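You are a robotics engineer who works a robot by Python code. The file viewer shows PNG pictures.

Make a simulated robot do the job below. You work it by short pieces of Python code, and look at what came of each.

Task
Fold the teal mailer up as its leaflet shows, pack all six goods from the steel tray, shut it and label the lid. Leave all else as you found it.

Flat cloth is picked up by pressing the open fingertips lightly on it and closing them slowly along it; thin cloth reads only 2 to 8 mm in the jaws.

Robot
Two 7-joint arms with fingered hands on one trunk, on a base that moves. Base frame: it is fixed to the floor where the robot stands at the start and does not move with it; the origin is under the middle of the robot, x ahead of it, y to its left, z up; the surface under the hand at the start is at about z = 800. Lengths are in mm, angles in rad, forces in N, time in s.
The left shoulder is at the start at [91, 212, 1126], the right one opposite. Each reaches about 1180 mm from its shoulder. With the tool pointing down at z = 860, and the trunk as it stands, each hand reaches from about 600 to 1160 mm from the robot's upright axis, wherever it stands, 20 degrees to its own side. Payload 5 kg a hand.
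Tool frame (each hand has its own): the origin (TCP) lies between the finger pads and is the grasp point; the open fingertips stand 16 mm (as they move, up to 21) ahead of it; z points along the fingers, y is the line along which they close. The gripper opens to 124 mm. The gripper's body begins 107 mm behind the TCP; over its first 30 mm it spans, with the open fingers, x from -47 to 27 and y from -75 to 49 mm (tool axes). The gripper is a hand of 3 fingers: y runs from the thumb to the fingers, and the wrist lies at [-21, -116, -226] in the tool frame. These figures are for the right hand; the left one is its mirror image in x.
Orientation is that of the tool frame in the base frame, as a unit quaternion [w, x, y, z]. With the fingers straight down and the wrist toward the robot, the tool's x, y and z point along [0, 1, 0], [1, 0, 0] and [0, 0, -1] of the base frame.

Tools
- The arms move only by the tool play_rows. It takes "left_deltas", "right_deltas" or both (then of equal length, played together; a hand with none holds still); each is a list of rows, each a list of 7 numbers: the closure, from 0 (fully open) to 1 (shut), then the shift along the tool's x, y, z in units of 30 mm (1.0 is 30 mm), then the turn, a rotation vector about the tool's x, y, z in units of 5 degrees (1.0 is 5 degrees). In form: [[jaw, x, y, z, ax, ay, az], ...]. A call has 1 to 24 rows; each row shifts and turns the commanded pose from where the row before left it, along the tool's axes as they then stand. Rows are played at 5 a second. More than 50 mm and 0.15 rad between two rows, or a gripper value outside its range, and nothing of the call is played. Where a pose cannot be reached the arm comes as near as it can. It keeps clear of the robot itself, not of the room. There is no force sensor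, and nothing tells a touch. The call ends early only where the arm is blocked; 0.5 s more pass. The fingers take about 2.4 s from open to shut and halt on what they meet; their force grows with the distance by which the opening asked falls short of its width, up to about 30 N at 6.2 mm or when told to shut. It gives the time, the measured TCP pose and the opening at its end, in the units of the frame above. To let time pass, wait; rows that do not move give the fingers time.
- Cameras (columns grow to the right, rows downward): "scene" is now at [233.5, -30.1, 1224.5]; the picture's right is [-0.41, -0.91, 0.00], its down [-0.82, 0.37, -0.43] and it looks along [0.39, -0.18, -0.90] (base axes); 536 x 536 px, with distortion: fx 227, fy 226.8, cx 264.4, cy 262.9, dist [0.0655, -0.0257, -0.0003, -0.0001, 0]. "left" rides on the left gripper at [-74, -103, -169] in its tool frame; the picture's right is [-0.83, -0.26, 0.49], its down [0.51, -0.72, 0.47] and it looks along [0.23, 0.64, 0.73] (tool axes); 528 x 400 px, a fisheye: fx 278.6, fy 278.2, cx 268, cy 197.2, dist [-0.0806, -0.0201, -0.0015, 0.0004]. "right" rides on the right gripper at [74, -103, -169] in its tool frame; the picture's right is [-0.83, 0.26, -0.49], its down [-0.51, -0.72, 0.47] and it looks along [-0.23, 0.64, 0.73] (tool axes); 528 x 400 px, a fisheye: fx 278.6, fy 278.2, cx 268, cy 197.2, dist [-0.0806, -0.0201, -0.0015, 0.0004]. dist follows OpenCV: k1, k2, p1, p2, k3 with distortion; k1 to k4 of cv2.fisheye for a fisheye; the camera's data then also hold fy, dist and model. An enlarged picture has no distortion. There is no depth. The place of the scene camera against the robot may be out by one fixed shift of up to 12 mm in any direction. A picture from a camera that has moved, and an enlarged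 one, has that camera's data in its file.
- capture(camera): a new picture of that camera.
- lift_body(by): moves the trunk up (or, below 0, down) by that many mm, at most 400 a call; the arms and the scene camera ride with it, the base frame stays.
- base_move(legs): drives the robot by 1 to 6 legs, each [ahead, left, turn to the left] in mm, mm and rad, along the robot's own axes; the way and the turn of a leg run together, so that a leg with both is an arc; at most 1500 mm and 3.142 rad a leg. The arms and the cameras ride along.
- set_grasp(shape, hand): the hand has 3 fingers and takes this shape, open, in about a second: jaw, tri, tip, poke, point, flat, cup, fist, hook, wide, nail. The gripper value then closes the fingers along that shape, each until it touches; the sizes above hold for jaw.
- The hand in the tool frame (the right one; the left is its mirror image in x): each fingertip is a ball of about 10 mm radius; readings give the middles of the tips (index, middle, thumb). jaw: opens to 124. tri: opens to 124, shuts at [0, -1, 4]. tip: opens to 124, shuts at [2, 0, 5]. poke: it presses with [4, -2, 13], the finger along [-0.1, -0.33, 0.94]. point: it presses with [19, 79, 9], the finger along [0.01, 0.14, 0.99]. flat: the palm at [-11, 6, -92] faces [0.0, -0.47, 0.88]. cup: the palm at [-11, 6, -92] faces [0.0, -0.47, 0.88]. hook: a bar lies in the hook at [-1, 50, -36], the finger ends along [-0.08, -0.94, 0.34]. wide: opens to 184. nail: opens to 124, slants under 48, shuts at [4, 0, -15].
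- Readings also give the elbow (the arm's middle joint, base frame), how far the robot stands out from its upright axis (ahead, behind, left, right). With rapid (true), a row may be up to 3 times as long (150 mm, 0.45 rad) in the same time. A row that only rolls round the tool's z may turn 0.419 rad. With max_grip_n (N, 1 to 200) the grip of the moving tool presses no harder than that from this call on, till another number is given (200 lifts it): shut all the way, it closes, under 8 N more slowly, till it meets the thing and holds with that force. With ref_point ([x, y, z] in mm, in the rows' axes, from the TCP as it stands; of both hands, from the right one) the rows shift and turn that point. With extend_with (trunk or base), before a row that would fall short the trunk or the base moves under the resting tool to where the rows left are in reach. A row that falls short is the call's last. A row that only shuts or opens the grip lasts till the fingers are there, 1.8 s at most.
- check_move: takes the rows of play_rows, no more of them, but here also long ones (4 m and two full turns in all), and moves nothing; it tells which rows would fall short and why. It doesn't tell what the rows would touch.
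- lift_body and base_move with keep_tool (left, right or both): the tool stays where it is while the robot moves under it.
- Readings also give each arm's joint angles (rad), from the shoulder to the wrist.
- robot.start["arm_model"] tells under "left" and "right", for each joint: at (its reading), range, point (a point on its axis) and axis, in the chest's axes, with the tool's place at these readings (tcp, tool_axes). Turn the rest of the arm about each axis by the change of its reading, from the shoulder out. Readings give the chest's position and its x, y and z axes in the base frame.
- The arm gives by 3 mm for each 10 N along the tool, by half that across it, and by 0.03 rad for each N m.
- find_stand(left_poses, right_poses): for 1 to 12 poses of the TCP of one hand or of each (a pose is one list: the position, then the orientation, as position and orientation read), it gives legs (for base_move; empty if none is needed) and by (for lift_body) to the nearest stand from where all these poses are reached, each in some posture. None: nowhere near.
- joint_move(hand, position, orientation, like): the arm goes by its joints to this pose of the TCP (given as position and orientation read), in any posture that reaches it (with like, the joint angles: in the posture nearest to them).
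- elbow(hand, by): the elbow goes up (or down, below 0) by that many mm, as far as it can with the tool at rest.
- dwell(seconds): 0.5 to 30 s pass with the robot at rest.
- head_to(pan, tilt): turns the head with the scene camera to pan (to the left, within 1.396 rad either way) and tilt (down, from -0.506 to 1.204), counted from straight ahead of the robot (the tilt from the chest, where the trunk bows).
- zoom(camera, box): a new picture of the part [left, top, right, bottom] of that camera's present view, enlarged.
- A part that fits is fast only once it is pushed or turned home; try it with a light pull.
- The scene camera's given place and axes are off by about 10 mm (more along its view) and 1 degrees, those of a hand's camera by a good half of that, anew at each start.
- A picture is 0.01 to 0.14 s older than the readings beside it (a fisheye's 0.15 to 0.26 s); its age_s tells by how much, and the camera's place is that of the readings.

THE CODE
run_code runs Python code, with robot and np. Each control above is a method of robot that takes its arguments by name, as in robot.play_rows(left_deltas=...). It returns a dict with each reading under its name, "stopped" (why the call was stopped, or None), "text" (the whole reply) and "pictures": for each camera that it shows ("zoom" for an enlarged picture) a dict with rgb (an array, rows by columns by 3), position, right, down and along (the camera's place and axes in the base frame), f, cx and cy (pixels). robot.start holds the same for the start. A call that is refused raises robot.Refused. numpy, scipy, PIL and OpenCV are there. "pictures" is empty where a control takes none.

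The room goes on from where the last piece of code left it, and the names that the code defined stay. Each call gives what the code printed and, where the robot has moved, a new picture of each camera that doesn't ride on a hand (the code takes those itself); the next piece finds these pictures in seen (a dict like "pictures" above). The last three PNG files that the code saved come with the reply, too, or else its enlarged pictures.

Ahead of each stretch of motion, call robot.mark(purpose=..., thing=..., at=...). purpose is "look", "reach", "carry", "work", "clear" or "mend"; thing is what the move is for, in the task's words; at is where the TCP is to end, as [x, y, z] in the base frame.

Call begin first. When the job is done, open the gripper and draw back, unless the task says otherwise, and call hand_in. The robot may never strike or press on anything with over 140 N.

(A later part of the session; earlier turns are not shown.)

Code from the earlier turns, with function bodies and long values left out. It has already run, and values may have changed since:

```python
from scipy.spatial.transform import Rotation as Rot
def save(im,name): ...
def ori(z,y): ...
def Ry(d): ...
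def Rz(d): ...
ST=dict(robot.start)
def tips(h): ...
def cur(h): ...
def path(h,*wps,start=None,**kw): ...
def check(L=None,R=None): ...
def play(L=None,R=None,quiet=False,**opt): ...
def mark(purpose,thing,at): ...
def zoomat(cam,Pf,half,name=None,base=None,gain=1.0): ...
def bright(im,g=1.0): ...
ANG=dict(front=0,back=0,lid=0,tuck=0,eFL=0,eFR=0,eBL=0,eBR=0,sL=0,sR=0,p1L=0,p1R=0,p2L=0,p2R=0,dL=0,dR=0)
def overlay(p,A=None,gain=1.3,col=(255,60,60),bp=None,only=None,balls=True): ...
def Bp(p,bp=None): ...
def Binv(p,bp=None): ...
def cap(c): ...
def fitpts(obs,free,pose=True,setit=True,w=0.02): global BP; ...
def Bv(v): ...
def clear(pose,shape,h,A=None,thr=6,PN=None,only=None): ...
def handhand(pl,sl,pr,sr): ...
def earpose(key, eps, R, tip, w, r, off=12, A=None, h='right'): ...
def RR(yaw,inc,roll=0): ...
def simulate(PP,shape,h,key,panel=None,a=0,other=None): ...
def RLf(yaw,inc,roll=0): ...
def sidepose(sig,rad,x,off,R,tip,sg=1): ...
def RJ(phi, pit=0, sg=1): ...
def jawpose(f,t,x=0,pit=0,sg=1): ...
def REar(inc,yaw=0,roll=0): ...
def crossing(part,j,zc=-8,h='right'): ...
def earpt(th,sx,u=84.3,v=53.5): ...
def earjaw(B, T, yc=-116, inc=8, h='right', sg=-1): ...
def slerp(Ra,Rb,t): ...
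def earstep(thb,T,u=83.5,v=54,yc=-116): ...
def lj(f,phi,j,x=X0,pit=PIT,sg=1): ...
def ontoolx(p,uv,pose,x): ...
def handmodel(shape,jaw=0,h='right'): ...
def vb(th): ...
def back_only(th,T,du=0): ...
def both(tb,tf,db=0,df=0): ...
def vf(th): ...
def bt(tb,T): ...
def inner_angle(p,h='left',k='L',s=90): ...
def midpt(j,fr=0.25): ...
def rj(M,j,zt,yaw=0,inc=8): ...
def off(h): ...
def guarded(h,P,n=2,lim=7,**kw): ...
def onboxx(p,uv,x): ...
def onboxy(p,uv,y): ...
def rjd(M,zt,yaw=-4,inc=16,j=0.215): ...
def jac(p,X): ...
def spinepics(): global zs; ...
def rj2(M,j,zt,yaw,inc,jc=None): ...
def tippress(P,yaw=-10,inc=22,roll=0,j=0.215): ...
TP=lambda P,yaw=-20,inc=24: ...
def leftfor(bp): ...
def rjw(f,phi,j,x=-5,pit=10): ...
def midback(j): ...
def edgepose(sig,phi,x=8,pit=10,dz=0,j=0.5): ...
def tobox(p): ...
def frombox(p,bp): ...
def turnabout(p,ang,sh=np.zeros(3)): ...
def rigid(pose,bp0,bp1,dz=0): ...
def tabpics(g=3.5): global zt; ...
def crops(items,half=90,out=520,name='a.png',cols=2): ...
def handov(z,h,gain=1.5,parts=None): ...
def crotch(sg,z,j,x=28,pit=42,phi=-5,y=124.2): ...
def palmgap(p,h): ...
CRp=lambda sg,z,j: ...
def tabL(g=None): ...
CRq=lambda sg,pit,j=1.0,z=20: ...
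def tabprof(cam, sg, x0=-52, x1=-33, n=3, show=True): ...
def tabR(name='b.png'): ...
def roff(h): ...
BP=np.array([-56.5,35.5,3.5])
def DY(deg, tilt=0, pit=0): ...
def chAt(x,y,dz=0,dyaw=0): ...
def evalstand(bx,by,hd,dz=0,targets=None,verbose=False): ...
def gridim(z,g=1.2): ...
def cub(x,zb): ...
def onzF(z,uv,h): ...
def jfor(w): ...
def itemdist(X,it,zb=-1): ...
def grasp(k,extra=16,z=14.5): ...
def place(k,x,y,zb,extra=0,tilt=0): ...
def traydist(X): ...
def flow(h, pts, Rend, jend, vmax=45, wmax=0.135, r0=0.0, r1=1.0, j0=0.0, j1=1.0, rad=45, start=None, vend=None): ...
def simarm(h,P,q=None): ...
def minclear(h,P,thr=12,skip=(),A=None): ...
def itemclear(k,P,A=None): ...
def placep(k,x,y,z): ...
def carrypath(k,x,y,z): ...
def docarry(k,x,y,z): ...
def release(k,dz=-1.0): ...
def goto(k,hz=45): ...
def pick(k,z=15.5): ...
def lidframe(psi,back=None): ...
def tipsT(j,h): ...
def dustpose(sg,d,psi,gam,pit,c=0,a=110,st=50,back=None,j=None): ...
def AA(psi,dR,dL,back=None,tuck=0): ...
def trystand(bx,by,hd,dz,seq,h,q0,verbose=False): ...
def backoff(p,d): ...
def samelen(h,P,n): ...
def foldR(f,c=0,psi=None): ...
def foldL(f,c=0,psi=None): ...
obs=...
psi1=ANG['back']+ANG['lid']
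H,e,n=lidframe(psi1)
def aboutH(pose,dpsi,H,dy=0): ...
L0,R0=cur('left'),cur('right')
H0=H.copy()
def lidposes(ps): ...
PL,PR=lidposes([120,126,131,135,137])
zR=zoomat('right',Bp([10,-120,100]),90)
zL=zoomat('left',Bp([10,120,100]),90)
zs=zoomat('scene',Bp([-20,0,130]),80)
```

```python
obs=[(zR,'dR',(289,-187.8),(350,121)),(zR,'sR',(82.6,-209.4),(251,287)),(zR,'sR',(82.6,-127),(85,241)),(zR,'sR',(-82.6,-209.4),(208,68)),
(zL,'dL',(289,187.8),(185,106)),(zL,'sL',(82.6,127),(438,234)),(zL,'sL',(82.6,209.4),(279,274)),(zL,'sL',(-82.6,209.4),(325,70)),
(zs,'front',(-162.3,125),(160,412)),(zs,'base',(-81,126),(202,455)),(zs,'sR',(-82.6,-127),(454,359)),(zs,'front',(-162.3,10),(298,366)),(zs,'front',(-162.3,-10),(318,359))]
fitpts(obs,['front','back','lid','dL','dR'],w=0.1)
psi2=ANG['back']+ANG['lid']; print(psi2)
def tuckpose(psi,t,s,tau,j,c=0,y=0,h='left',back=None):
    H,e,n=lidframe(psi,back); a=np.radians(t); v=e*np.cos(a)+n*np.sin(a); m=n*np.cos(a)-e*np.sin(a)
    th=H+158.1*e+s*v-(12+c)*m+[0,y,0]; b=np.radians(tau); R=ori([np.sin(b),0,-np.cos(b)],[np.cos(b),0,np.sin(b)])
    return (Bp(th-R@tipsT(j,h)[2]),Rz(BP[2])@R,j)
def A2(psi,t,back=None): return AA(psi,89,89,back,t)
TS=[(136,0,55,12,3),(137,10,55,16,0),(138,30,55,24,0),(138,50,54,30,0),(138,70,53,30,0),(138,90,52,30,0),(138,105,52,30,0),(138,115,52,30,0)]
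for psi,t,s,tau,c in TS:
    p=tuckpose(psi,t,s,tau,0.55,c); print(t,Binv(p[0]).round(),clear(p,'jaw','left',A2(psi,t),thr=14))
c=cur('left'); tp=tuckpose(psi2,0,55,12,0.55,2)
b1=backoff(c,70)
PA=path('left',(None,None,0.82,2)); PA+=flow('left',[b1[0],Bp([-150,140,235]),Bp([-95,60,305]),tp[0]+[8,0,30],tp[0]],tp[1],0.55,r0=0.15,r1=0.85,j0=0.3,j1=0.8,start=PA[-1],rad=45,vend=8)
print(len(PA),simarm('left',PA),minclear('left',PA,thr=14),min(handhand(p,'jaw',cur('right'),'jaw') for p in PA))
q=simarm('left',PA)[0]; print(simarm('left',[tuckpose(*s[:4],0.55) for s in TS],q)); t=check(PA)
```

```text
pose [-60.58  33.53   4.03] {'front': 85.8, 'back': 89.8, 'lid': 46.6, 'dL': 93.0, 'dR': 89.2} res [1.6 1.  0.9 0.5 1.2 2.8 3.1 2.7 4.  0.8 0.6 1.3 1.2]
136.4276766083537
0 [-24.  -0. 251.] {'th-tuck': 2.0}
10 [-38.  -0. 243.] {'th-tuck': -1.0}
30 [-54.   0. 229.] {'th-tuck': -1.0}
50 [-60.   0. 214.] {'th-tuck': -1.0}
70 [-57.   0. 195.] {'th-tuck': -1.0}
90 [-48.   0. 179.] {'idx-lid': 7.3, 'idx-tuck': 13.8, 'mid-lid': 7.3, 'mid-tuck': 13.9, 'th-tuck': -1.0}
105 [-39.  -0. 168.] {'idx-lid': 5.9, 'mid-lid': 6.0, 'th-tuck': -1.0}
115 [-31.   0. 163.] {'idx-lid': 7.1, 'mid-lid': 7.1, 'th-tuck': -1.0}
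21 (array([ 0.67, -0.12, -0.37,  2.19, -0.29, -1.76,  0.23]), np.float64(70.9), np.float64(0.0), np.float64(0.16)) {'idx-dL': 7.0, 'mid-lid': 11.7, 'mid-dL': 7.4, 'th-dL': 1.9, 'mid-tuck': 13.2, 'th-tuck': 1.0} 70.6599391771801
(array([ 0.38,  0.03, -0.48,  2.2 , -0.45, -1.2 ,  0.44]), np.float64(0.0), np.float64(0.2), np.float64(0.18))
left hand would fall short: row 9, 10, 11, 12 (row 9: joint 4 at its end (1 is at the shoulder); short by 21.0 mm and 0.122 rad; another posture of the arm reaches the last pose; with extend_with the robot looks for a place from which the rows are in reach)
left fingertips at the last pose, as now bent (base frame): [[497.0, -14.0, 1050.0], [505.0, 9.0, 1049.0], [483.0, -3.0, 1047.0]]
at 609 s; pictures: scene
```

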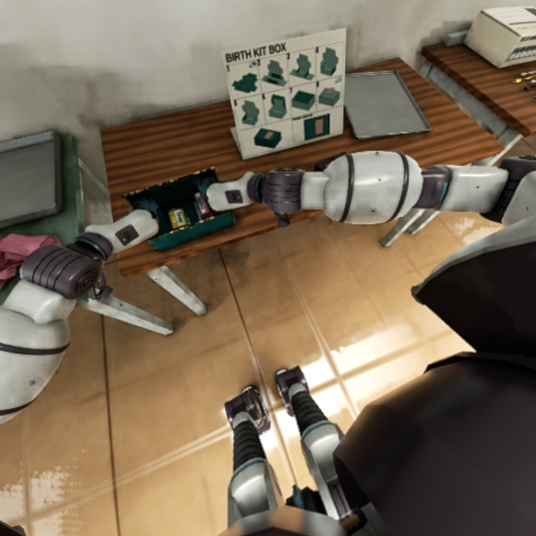

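```python
TY=15
tp=tuckpose(psi2,0,55,12,0.55,3,y=TY)
b1=backoff(c,58); mid=(Bp([-60,205,250]),Rz(BP[2])@DY(-55)@Ry(0),0.65)
Rm=slerp(c[1],tp[1],0.55) if 0 else c[1]@Rot.from_rotvec(Rot.from_matrix(c[1].T@tp[1]).as_rotvec()*0.5).as_matrix()
PA=path('left',(None,None,0.82,2)); PA+=flow('left',[b1[0],Bp([-75,205,170]),Bp([-45,195,285]),Bp([-25,TY+25,300]),tp[0]],tp[1],0.55,r0=0.12,r1=0.85,j0=0.3,j1=0.8,start=PA[-1],rad=40,vend=8)
print(len(PA),simarm('left',PA),minclear('left',PA,thr=14),min(handhand(p,'jaw',cur('right'),'jaw') for p in PA))
for p in PA: print(Binv(p[0]).round(),clear(p,'jaw','left',thr=8))
q=simarm('left',PA)[0]; print(simarm('left',[tuckpose(*s[:4],0.55,y=TY) for s in TS],q)); t=check(PA)
```

```text
21 (array([ 0.74,  0.06, -0.45,  2.21, -0.14, -1.8 ,  0.41]), np.float64(0.0), np.float64(0.1), np.float64(0.15)) {'idx-dL': 7.0, 'mid-lid': 11.7, 'mid-dL': 7.4, 'th-dL': 1.9, 'th-tuck': 2.0} 82.39513087820785
[-26. 113. 128.] {'idx-dL': 7.0, 'mid-dL': 7.4, 'th-dL': 1.9}
[-26. 113. 128.] {'th-dL': 7.5}
[-47. 113. 139.] {'th-dL': 7.6}
[-68. 117. 150.] {}
[-77. 137. 158.] {}
[-76. 161. 162.] {}
[-75. 184. 169.] {}
[-71. 199. 187.] {}
[-65. 202. 210.] {}
[-59. 200. 233.] {}
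[-52. 197. 256.] {}
[-46. 186. 277.] {}
[-41. 165. 287.] {}
[-38. 141. 290.] {}
[-35. 117. 293.] {}
[-32.  93. 295.] {}
[-29.  69. 297.] {}
[-26.  46. 294.] {}
[-25.  29. 277.] {}
[-25.  20. 260.] {}
[-26.  15. 250.] {'th-tuck': 2.0}
(array([ 0.47,  0.21, -0.57,  2.22, -0.4 , -1.27,  0.62]), np.float64(0.0), np.float64(0.18), np.float64(0.17))
every row is in reach
left fingertips at the last pose, as now bent (base frame): [[501.0, 0.0, 1051.0], [509.0, 23.0, 1050.0], [487.0, 12.0, 1048.0]]
at 609 s; pictures: scene
```

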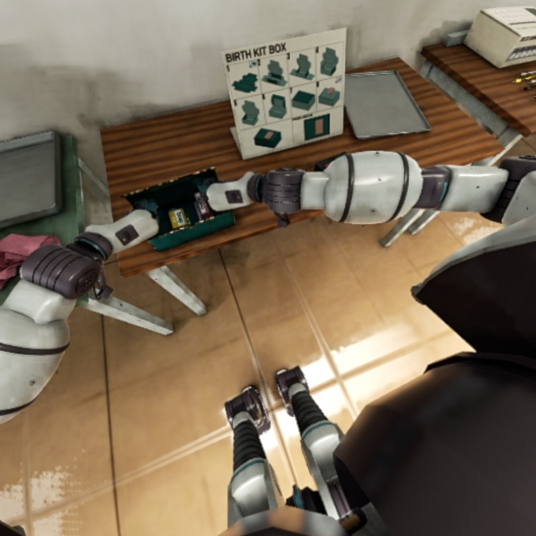

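```python
mark('reach','teal mailer: the tuck flap',tp[0])
play(L=PA[:13],quiet=True,max_grip_n=20); print(off('right').round(1),ST['right_width'])
zs=zoomat('scene',Bp([-20,0,130]),80); save(overlay(zs,gain=1.8,only=['lid','dL','dR','front','base','tuck']),'a.png')
zR=zoomat('right',Bp([-30,-120,140]),130); save(overlay(zR,gain=1.8,balls=False),'b.png')
zL=cap('left'); save(overlay(zL,gain=1.5,balls=False),'c.png')
```

```text
TEXT: ["left joints allow a turn about the tool's z of: [4.538, -2.269]"]
[0.5 1.5 0.6] 5.2
at 613 s; pictures: scene, a.png, b.png, c.png
```

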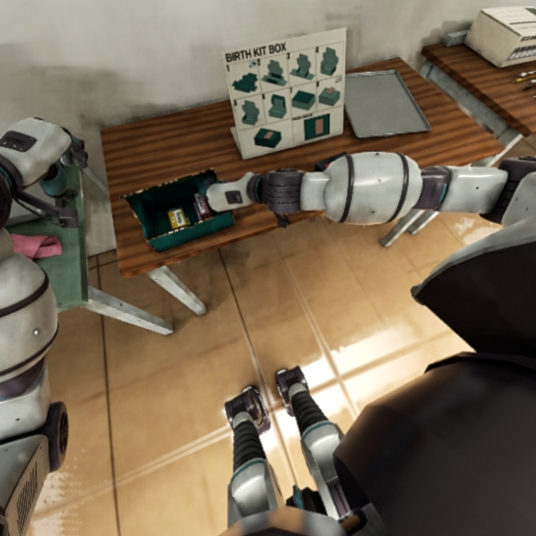

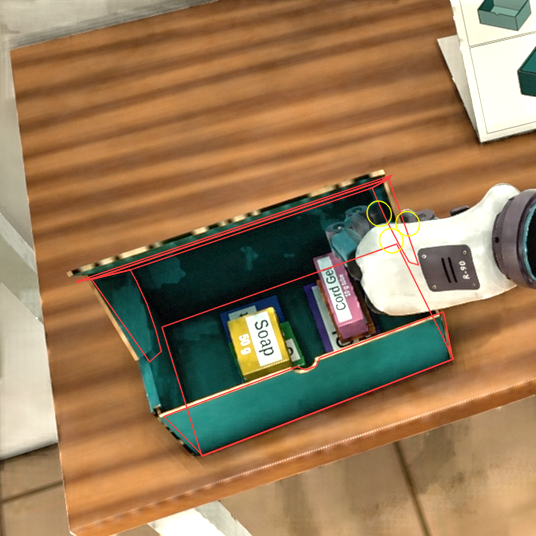

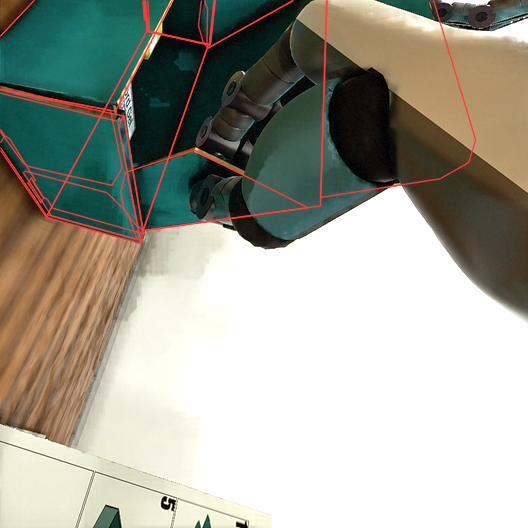

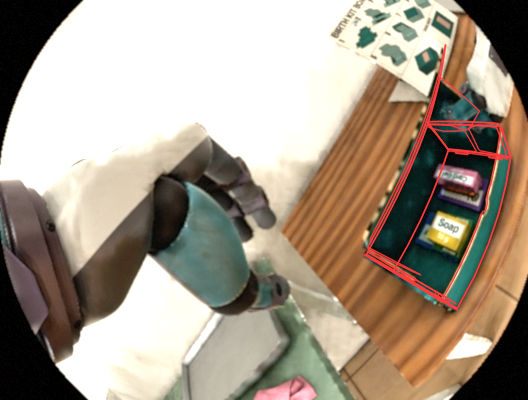

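```python
play(L=PA[13:],quiet=True); print(off('left').round(1),off('right').round(1))
def prop(x,y,z,j=0.22,tilt=10,phi=15,roll=42):
    # right hand, thumb ball at (x,y,z); tool z points left (+y), turned by phi toward +x, tilted down
    a=np.radians(tilt); b=np.radians(phi); r=np.radians(roll)
    zt=np.array([np.sin(b)*np.cos(a),np.cos(b)*np.cos(a),-np.sin(a)]); R=ori(zt,[np.sin(r),0,np.cos(r)])
    return (Bp(np.array([x,y,z])-R@tipsT(j,'right')[2]),Rz(BP[2])@R,j)
pp=prop(-52,-116,94.5); print(Binv(pp[0]).round(),[Binv(pp[0]+pp[1]@t).round() for t in tipsT(pp[2],'right')],clear(pp,'jaw','right',A2(136,0),thr=14))
c=cur('right'); b1=backoff(c,58); po=prop(-52,-150,98)
PB=path('right',(None,None,0.82,2)); PB+=flow('right',[b1[0],Bp([-85,-205,150]),po[0]+Bv([-10,-25,0]),po[0]],pp[1],pp[2],r0=0.2,r1=0.95,j0=0.4,j1=0.9,start=PB[-1],rad=40,vend=15)
PB+=path('right',prop(-52,-132,97)+(1,),prop(-52,-116,96)+(1,),start=PB[-1])
print(len(PB),simarm('right',PB),min(handhand(cur('left'),'jaw',p,'jaw') for p in PB))
for p in PB: print(Binv(p[0]).round(),clear(p,'jaw','right',A2(136,0),thr=12))
t=check(None,PB)
zs=zoomat('scene',Bp([-20,0,130]),80); save(overlay(zs,gain=1.8,only=['lid','dL','dR','front','base','tuck']),'a.png')
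zR=cap('right'); save(overlay(zR,gain=1.8),'b.png')
```

```text
TEXT: ["left joints allow a turn about the tool's z of: [4.363, -1.222]"]
[-0.   0.4 -0.8] [0.3 1.5 0.5]
[ -14. -122.  140.] [array([  20., -117.,  188.]), array([  37., -124.,  172.]), array([ -52., -116.,   94.])] {'th-eFR': 6.7, 'th-sR': 3.3, 'th-p1R': -0.1, 'th-inR': 2.2, 'th-dR': 1.9}
25 (array([ 0.93,  0.93, -1.25,  1.64,  0.76,  0.75,  0.94]), np.float64(0.0), np.float64(0.24), np.float64(0.12)) 76.2368065927854
[ -26. -112.  129.] {'idx-dR': 11.1, 'mid-dR': 10.0, 'th-dR': -1.8}
[ -26. -112.  129.] {'th-dR': 3.8}
[ -35. -112.  134.] {'th-dR': 3.6}
[ -44. -112.  138.] {'th-dR': 3.4}
[ -53. -112.  143.] {'th-dR': 3.4}
[ -63. -113.  147.] {'th-dR': 8.6}
[ -71. -118.  151.] {}
[ -77. -126.  153.] {}
[ -80. -135.  154.] {}
[ -81. -145.  153.] {}
[ -81. -155.  153.] {}
[ -82. -166.  152.] {}
[ -83. -176.  152.] {}
[ -82. -186.  151.] {}
[ -76. -194.  149.] {}
[ -67. -196.  148.] {}
[ -57. -194.  147.] {}
[ -47. -190.  146.] {}
[ -38. -186.  145.] {}
[ -29. -182.  144.] {'wrist-disp': 0.5}
[ -22. -174.  143.] {'wrist-disp': -2.3}
[ -18. -165.  143.] {'wrist-disp': 7.9}
[ -14. -156.  143.] {}
[ -14. -138.  142.] {'th-eFR': 8.8, 'th-sR': 4.7, 'th-p1R': 2.6, 'th-inR': 8.6, 'th-dR': 4.7}
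[ -14. -122.  141.] {'th-eFR': 8.2, 'th-sR': 4.8, 'th-p1R': 1.4, 'th-inR': 3.7, 'th-dR': 0.8}
every row is in reach
right fingertips at the last pose, as now bent (base frame): [[478.0, -119.0, 953.0], [497.0, -129.0, 939.0], [472.0, -120.0, 934.0]]
at 615 s; pictures: scene, a.png, b.png
```

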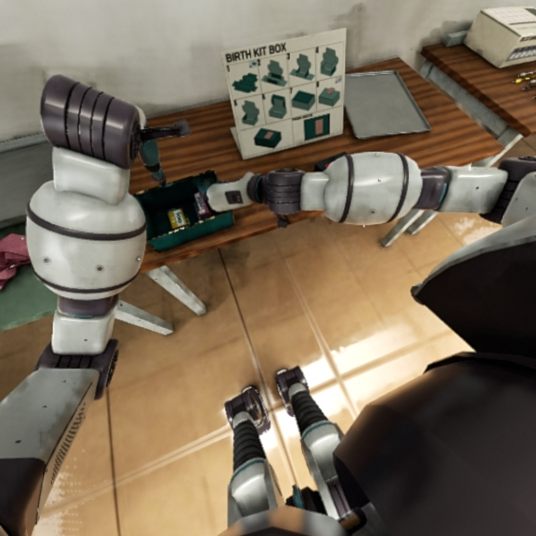

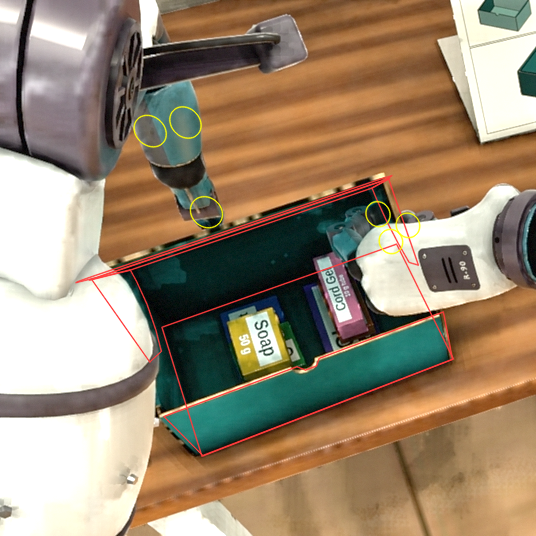

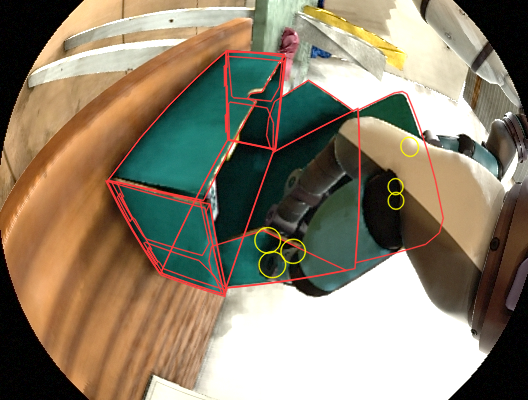

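```python
PRP=lambda x,y,z,j=0.25: prop(x,y,z,j,tilt=13,phi=22,roll=52)
pp=PRP(-52,-116,94.5); print(Binv(pp[0]).round(),[Binv(pp[0]+pp[1]@t).round() for t in tipsT(pp[2],'right')],clear(pp,'jaw','right',A2(136,0),thr=30))
po=PRP(-58,-145,99)
PB=path('right',(None,None,0.82,2)); PB+=flow('right',[b1[0],Bp([-85,-195,155]),po[0]+Bv([-12,-22,6]),po[0]],pp[1],pp[2],r0=0.2,r1=0.97,j0=0.4,j1=0.9,start=PB[-1],rad=40,vend=15,wmax=0.145)
PB+=path('right',PRP(-54,-130,98)+(1,),PRP(-53,-116,97)+(1,),start=PB[-1])
print(len(PB),simarm('right',PB),min(handhand(cur('left'),'jaw',p,'jaw') for p in PB),minclear('right',PB[5:],thr=25,A=A2(136,0)))
t=check(None,PB)
mc=minclear('right',PB[5:-2],thr=25,A=A2(136,0))
if t.startswith('every') and min(mc.values())>4:
    mark('reach','teal mailer: prop the lid on its right dust flap',pp[0])
    play(R=PB[:-2],quiet=True,max_grip_n=25); print(off('right').round(1),off('left').round(1))
    zs=zoomat('scene',Bp([-20,-60,130]),60); save(overlay(zs,gain=1.8,only=['lid','dL','dR','front','base','tuck','sR']),'a.png')
    zR=zoomat('right',Bp([-30,-120,120]),110); save(np.hstack([overlay(zR,gain=1.8,only=['lid','dR','front','base','tuck','sR']),gridim(zR,1.8)]),'b.png')
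```

```text
[ -11. -127.  133.] [array([  28., -127.,  175.]), array([  42., -137.,  157.]), array([ -52., -116.,   94.])] {'idx-lid': 19.6, 'idx-dR': 21.6, 'mid-lid': 21.4, 'mid-dR': 22.1, 'th-front': 21.6, 'th-eFR': 7.0, 'th-sR': 3.8, 'th-p1R': 0.1, 'th-inR': 2.2, 'th-dR': 1.9}
24 (array([ 0.64,  0.89, -0.88,  1.76,  0.77,  0.46,  0.89]), np.float64(0.0), np.float64(0.25), np.float64(0.1)) 76.28709095506382 {'idx-dR': 17.5, 'mid-lid': 22.3, 'mid-dR': 15.9, 'th-dR': 0.8, 'mid-tuck': 11.4, 'th-eFR': 9.4, 'th-sR': 5.6, 'th-p1R': 2.4, 'th-inR': 4.7, 'idx-lid': 20.7, 'th-front': 22.3}
every row is in reach
right fingertips at the last pose, as now bent (base frame): [[482.0, -125.0, 948.0], [496.0, -137.0, 931.0], [473.0, -124.0, 929.0]]
TEXT: ["right joints allow a turn about the tool's z of: [3.142, -6.283]"]
[0.9 0.6 1. ] [ 1.3  0.6 -1. ]
at 621 s; pictures: scene, a.png, b.png
```

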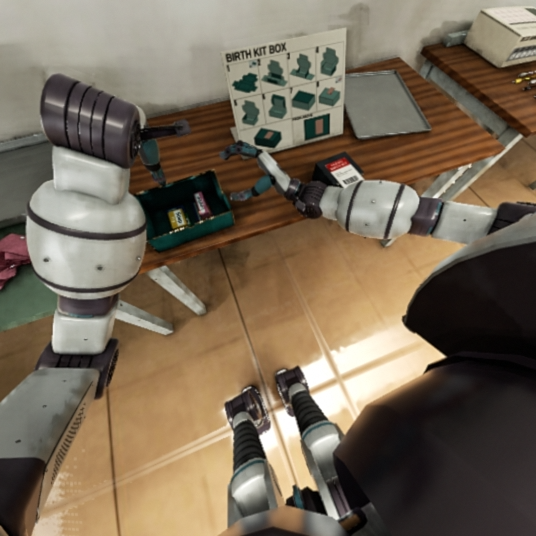

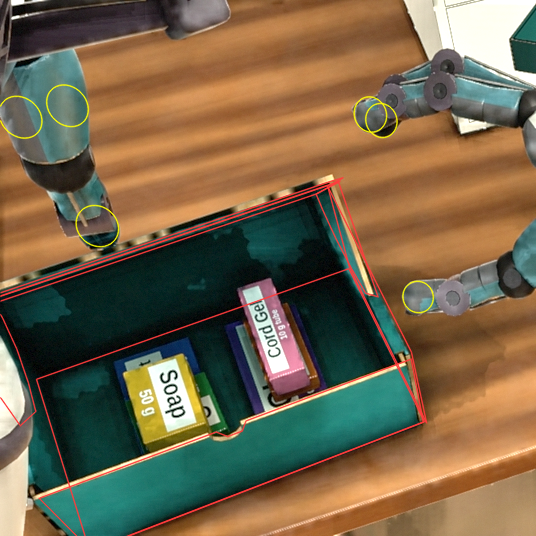

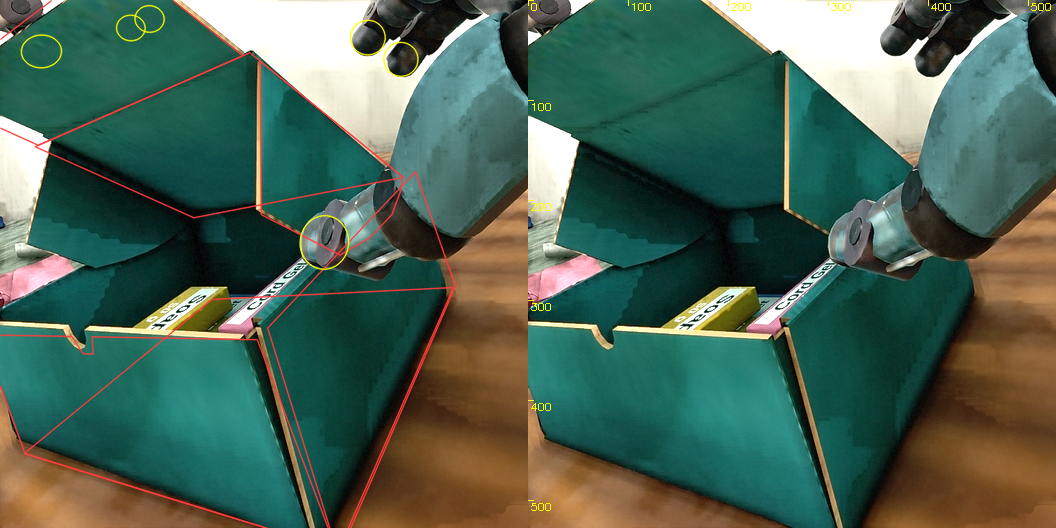

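```python
P=path('right',PRP(-55,-130,98)+(1,),PRP(-53,-118,97)+(1,),PRP(-53,-118,91)+(1,))
play(R=P,quiet=True); print(off('right').round(1),[Binv(t).round(1) for t in tips('right')])
zR=zoomat('right',Bp([-45,-120,105]),60); save(np.hstack([overlay(zR,gain=1.8,only=['lid','dR','front','base','tuck','sR']),gridim(zR,1.8)]),'b.png')
zs=zoomat('scene',Bp([-45,-115,100]),22); save(bright(zs['rgb'],1.8),'a.png')
```

```text
TEXT: ["right joints allow a turn about the tool's z of: [3.142, -6.283]"]
[1.2 1.2 0.7] [array([  28. , -127.8,  171.2]), array([  41.3, -137.2,  153.3]), array([ -51.2, -116.7,   92. ])]
at 622 s; pictures: scene, b.png, a.png
```

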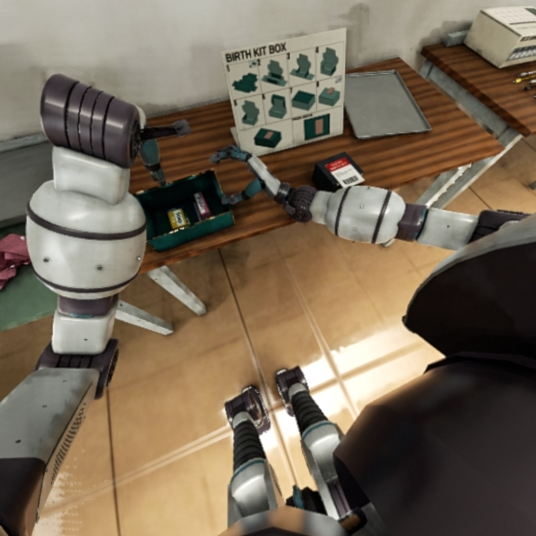

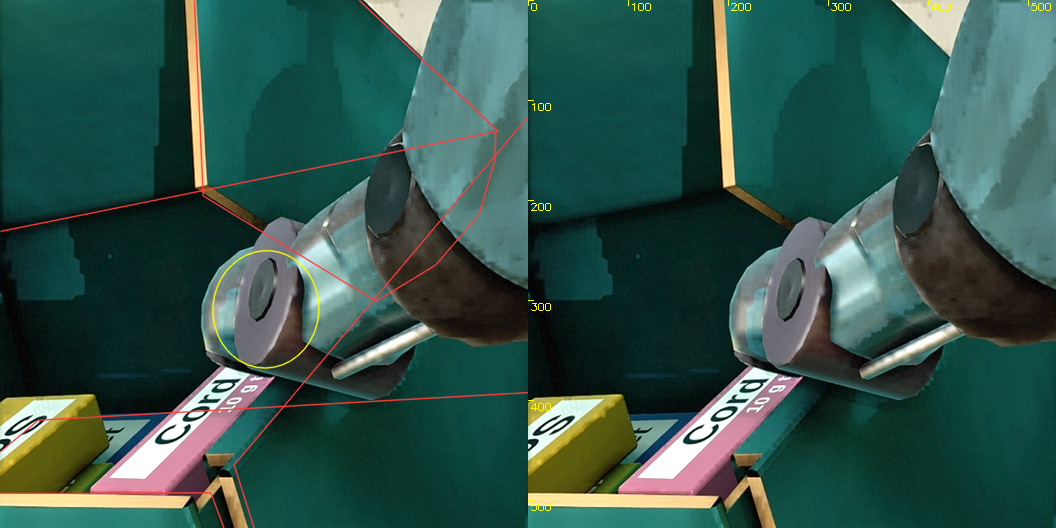

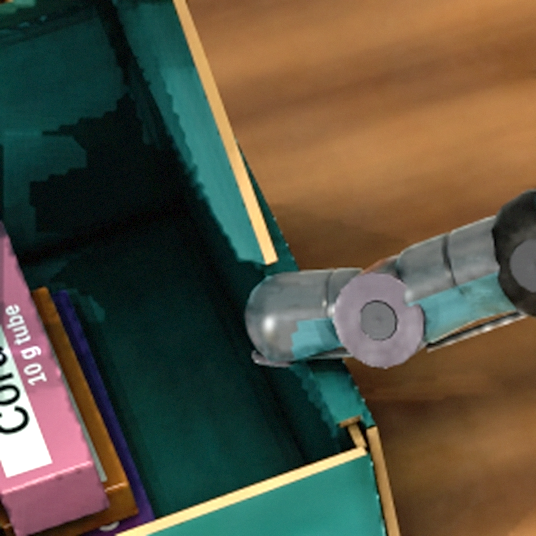

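```python
P=path('right',PRP(-52,-115,91.5)+(1,),PRP(-52,-115,87)+(1,))
play(R=P,quiet=True); print(off('right').round(1),roff('right'),[Binv(t).round(1) for t in tips('right')])
TS=[(137.5,3,55,14),(139,10,55,17),(139,20,55,21),(139,30,55,25),(139,40,55,28),(139,50,54,30)]
PT=[tuckpose(*s,0.55,y=TY) for s in TS]
if off('right')[2]>1.5:
    mark('work','teal mailer: fold the tuck flap',tuckpose(139,112,52,30,0.55,y=TY)[0])
    play(L=PT,quiet=True,max_grip_n=25); print(off('left').round(1),off('right').round(1),[Binv(t).round(1) for t in tips('right')])
    ANG.update(lid=139-ANG['back'],tuck=50,dL=88,dR=88)
zR=zoomat('right',Bp([-45,-80,140]),130); save(np.hstack([overlay(zR,gain=1.8,only=['lid','dR','front','base','tuck','sR']),gridim(zR,1.8)]),'b.png')
zs=zoomat('scene',Bp([-45,-60,120]),50); save(overlay(zs,gain=1.8,only=['lid','dR','front','base','tuck','sR']),'a.png')
```

```text
TEXT: ["right joints allow a turn about the tool's z of: [3.142, -6.283]"]
[-0.2 -0.4  1.6] [0.  0.3 0.2] [array([  27.5, -126.3,  168. ]), array([  40.8, -135.7,  150. ]), array([ -51.4, -114.4,   91.9])]
TEXT: ["left joints allow a turn about the tool's z of: [5.411, -1.745]"]
[0.3 0.3 1.7] [1.4 0.5 3.6] [array([  29.4, -125.6,  169.8]), array([  42.6, -134.9,  151.8]), array([ -50.4, -114.3,   91.4])]
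at 625 s; pictures: scene, b.png, a.png
```

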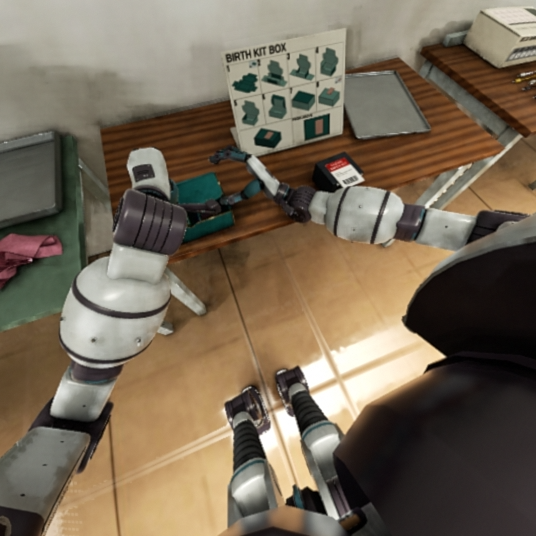

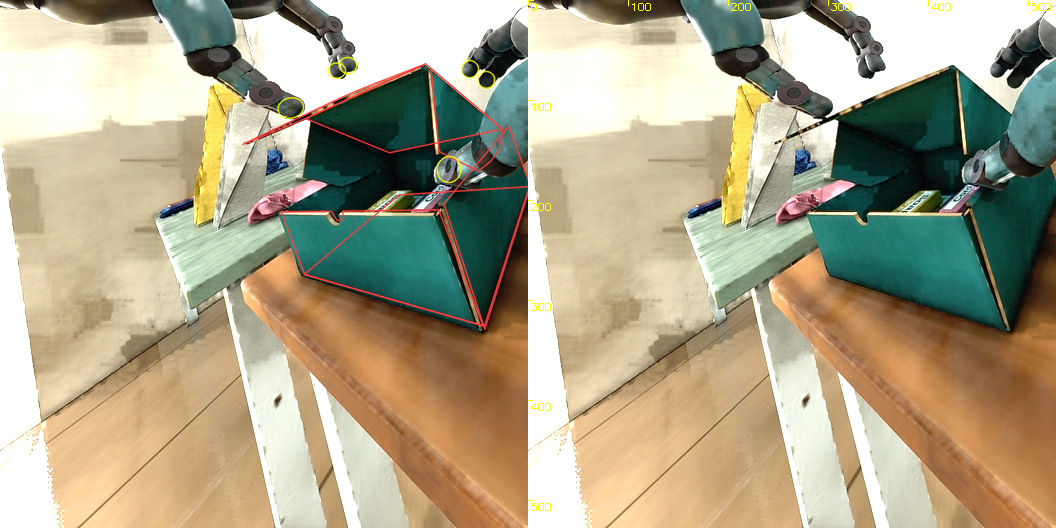

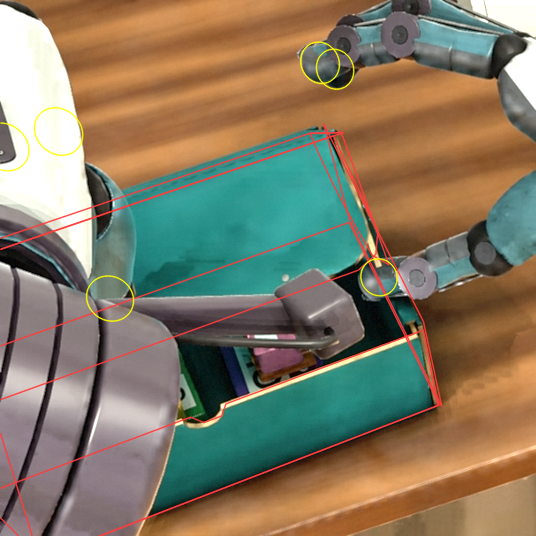

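```python
TS=[(139,60,53,30),(139,70,53,30),(139,80,52,30),(139,90,51,30),(139,99,50,30),(139,108,49,30)]
PT=[tuckpose(*s,0.55,y=TY) for s in TS]
play(L=PT,quiet=True); print(off('left').round(1),off('right').round(1),[Binv(t).round(1) for t in tips('right')],[Binv(t).round(1) for t in tips('left')])
ANG.update(tuck=108)
zR=zoomat('right',Bp([-45,-60,140]),100); save(np.hstack([overlay(zR,gain=1.8,only=['lid','dR','front','base','tuck','sR']),gridim(zR,1.8)]),'b.png')
zs=zoomat('scene',Bp([-45,-60,120]),50); save(overlay(zs,gain=1.8,only=['lid','dR','front','base','tuck','sR']),'a.png')
zL=cap('left'); save(overlay(zL,gain=1.5,only=['lid','front','base','tuck','sR']),'c.png')
```

```text
TEXT: ["left joints allow a turn about the tool's z of: [5.411, -1.745]"]
[-1.   0.4  1.6] [1.6 0.7 4.1] [array([  29.7, -125.5,  170.3]), array([  42.8, -134.7,  152.2]), array([ -50.2, -113.9,   92. ])] [array([ -2.8,   6.8, 181.8]), array([ -3. ,  31.1, 183.3]), array([-70.9,  16.1, 144.7])]
at 627 s; pictures: scene, b.png, a.png, c.png
```

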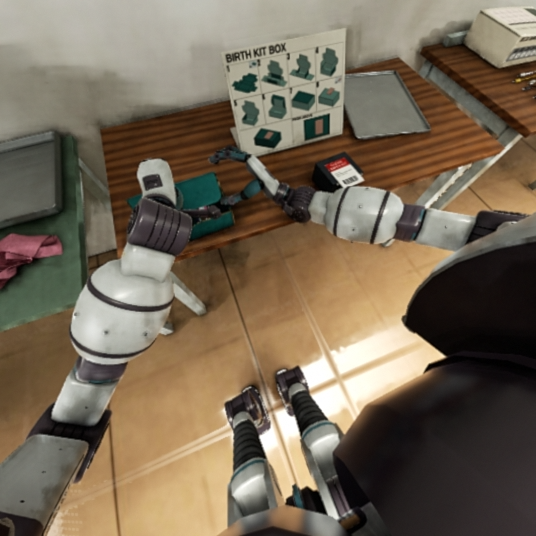

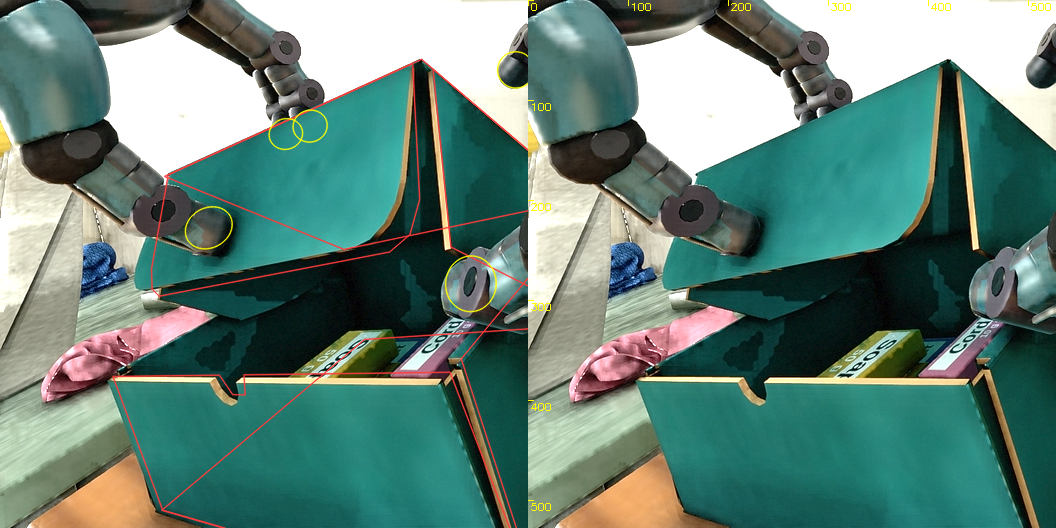

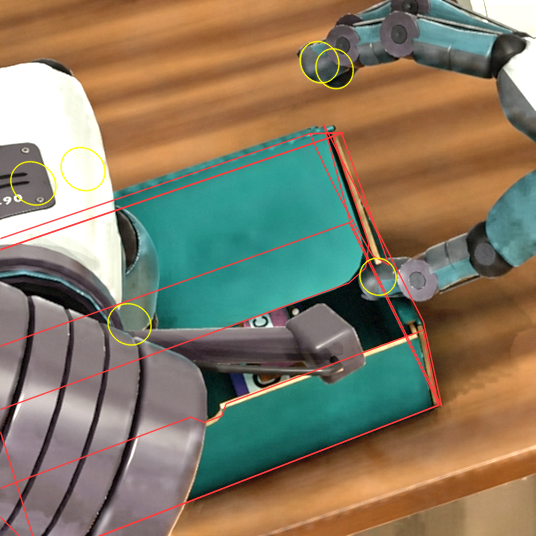

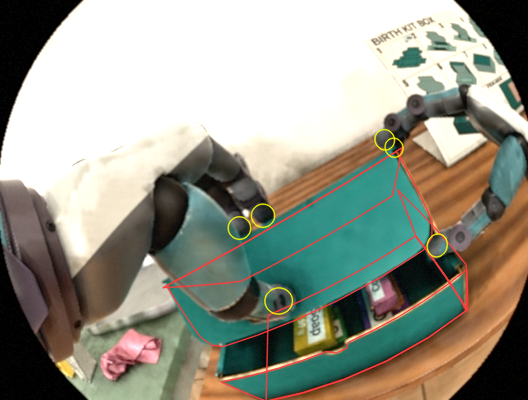

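```python
P=path('right',PRP(-56,-119,93)+(1,),PRP(-64,-128,93.5)+(1,),PRP(-65,-128,87.5)+(1,))
mark('work','teal mailer: hold it by the right wall',P[-1][0])
play(R=P,quiet=True); print(off('right').round(1),[Binv(t).round(1) for t in tips('right')],off('left').round(1))
zR=zoomat('right',Bp([-45,-60,120]),110); save(np.hstack([overlay(zR,gain=1.8,only=['lid','dR','front','base','tuck','sR']),gridim(zR,1.8)]),'b.png')
zs=zoomat('scene',Bp([-45,-60,120]),50); save(np.hstack([overlay(zs,gain=1.8,only=['lid','dR','front','base','tuck','sR']),gridim(zs,1.8)]),'a.png')
```

```text
TEXT: ["right joints allow a turn about the tool's z of: [3.142, -6.283]"]
[1.  1.5 3.6] [array([  15.9, -137.9,  170.5]), array([  29.1, -147.2,  152.4]), array([ -63.6, -126.8,   93.1])] [-1.4 -0.1  1.2]
at 628 s; pictures: scene, b.png, a.png
```

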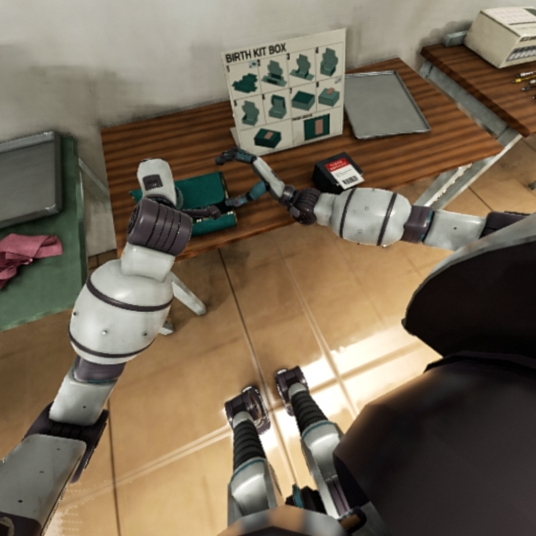

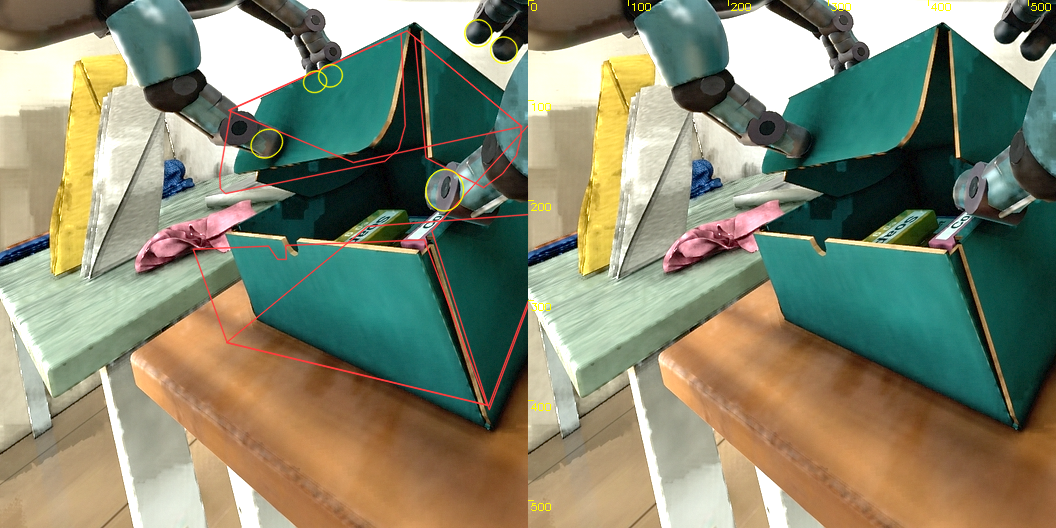

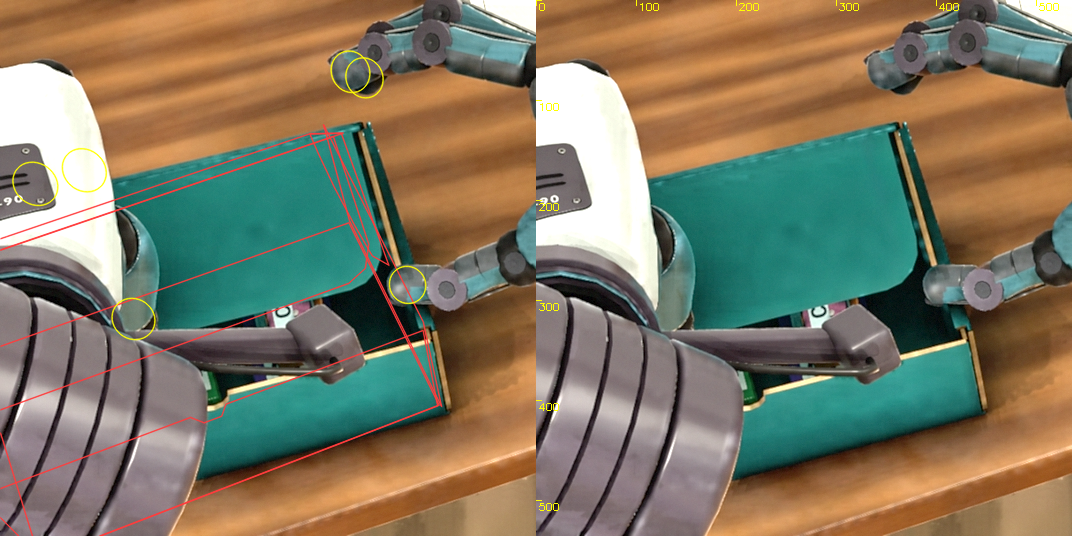

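```python
obs=[(zR,'front',(-162.3,-125),(423,252)),(zR,'front',(-162.3,125),(229,234)),(zR,'sR',(-82.6,-127),(489,428)),(zR,'base',(-81,126),(254,317)),(zR,'sR',(-82.6,-209.4),(433,247)),(zR,'lid',(319.6,-117),(415,23)),(zR,'dR',(289,-187.8),(430,157)),(zR,'tuck',(394.8,-90),(360,152)),(zR,'front',(-162.3,-10),(297,240)),
(zs,'front',(-162.3,-125),(430,343)),(zs,'sR',(-82.6,-127),(448,413)),(zs,'lid',(319.6,-117),(361,124)),(zs,'dR',(289,-187.8),(396,260)),(zs,'front',(-162.3,-10),(229,391)),(zs,'tuck',(394.8,-90),(350,290))]
fitpts(obs,['front','back','lid','dR','tuck'],w=0.05)
print(ANG['back']+ANG['lid'],[Binv(t).round(1) for t in tips('right')],[Binv(t).round(1) for t in tips('left')])
save(overlay(zR,gain=1.8,only=['lid','dR','front','base','tuck','sR']),'b.png'); save(overlay(zs,gain=1.8,only=['lid','dR','front','base','tuck','sR','p1R']),'a.png')
```

```text
pose [-51.87  20.11  -2.88] {'front': 85.3, 'back': 86.9, 'lid': 51.4, 'dR': 89.4, 'tuck': 94.1} res [2.1 3.7 0.2 3.8 3.6 0.8 1.3 0.1 0.9 2.9 1.3 0.9 1.1 1.  1.1]
138.33661234482707 [array([  23. , -122. ,  170.5]), array([  37.2, -129.7,  152.4]), array([ -57.2, -120.5,   93.1])] [array([-13.3,  18.8, 181.5]), array([-15.2,  42.8, 182.1]), array([-78.7,  17.9, 144.7])]
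at 628 s; pictures: b.png, a.png
```

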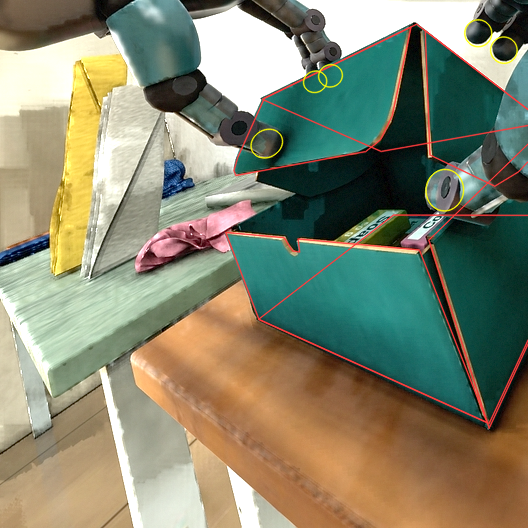

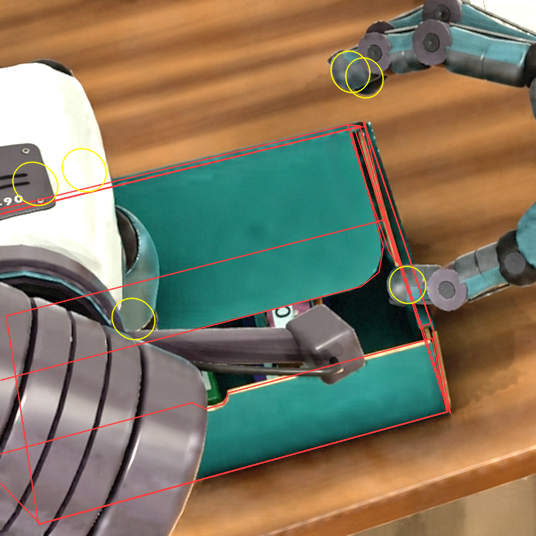

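```python
c=cur('right'); th=lambda p:Binv(p[0]+p[1]@tipsT(p[2],'right')[2]); t0=th(c); print(t0)
mv=lambda X:(c[0]+Bv(np.array(X)-t0),c[1],c[2],1)
P=path('right',mv([-59,-122,98]),mv([-61,-123,99]),mv([-66,-129.5,98]),mv([-66,-129.5,95]),mv([-66,-129.5,87.5]))
mark('mend','teal mailer: hold it by the right wall',P[-1][0])
play(R=P,quiet=True); print(off('right').round(1),[Binv(t).round(1) for t in tips('right')],off('left').round(1))
zR=zoomat('right',Bp([-45,-60,120]),110); save(np.hstack([overlay(zR,gain=1.8,only=['lid','dR','front','base','tuck','sR']),gridim(zR,1.8)]),'b.png')
zs=zoomat('scene',Bp([-45,-60,120]),50); save(np.hstack([overlay(zs,gain=1.8,only=['lid','dR','front','base','tuck','sR']),gridim(zs,1.8)]),'a.png')
```

```text
[ -58.5  -121.93   87.5 ]
TEXT: ["right joints allow a turn about the tool's z of: [3.142, -6.283]"]
[ 1.1 -0.1  2.4] [array([  15.7, -130.7,  169.2]), array([  29.9, -138.3,  151.2]), array([ -63.7, -128.6,   93.8])] [-1.1  0.   1.1]
at 629 s; pictures: scene, b.png, a.png
```

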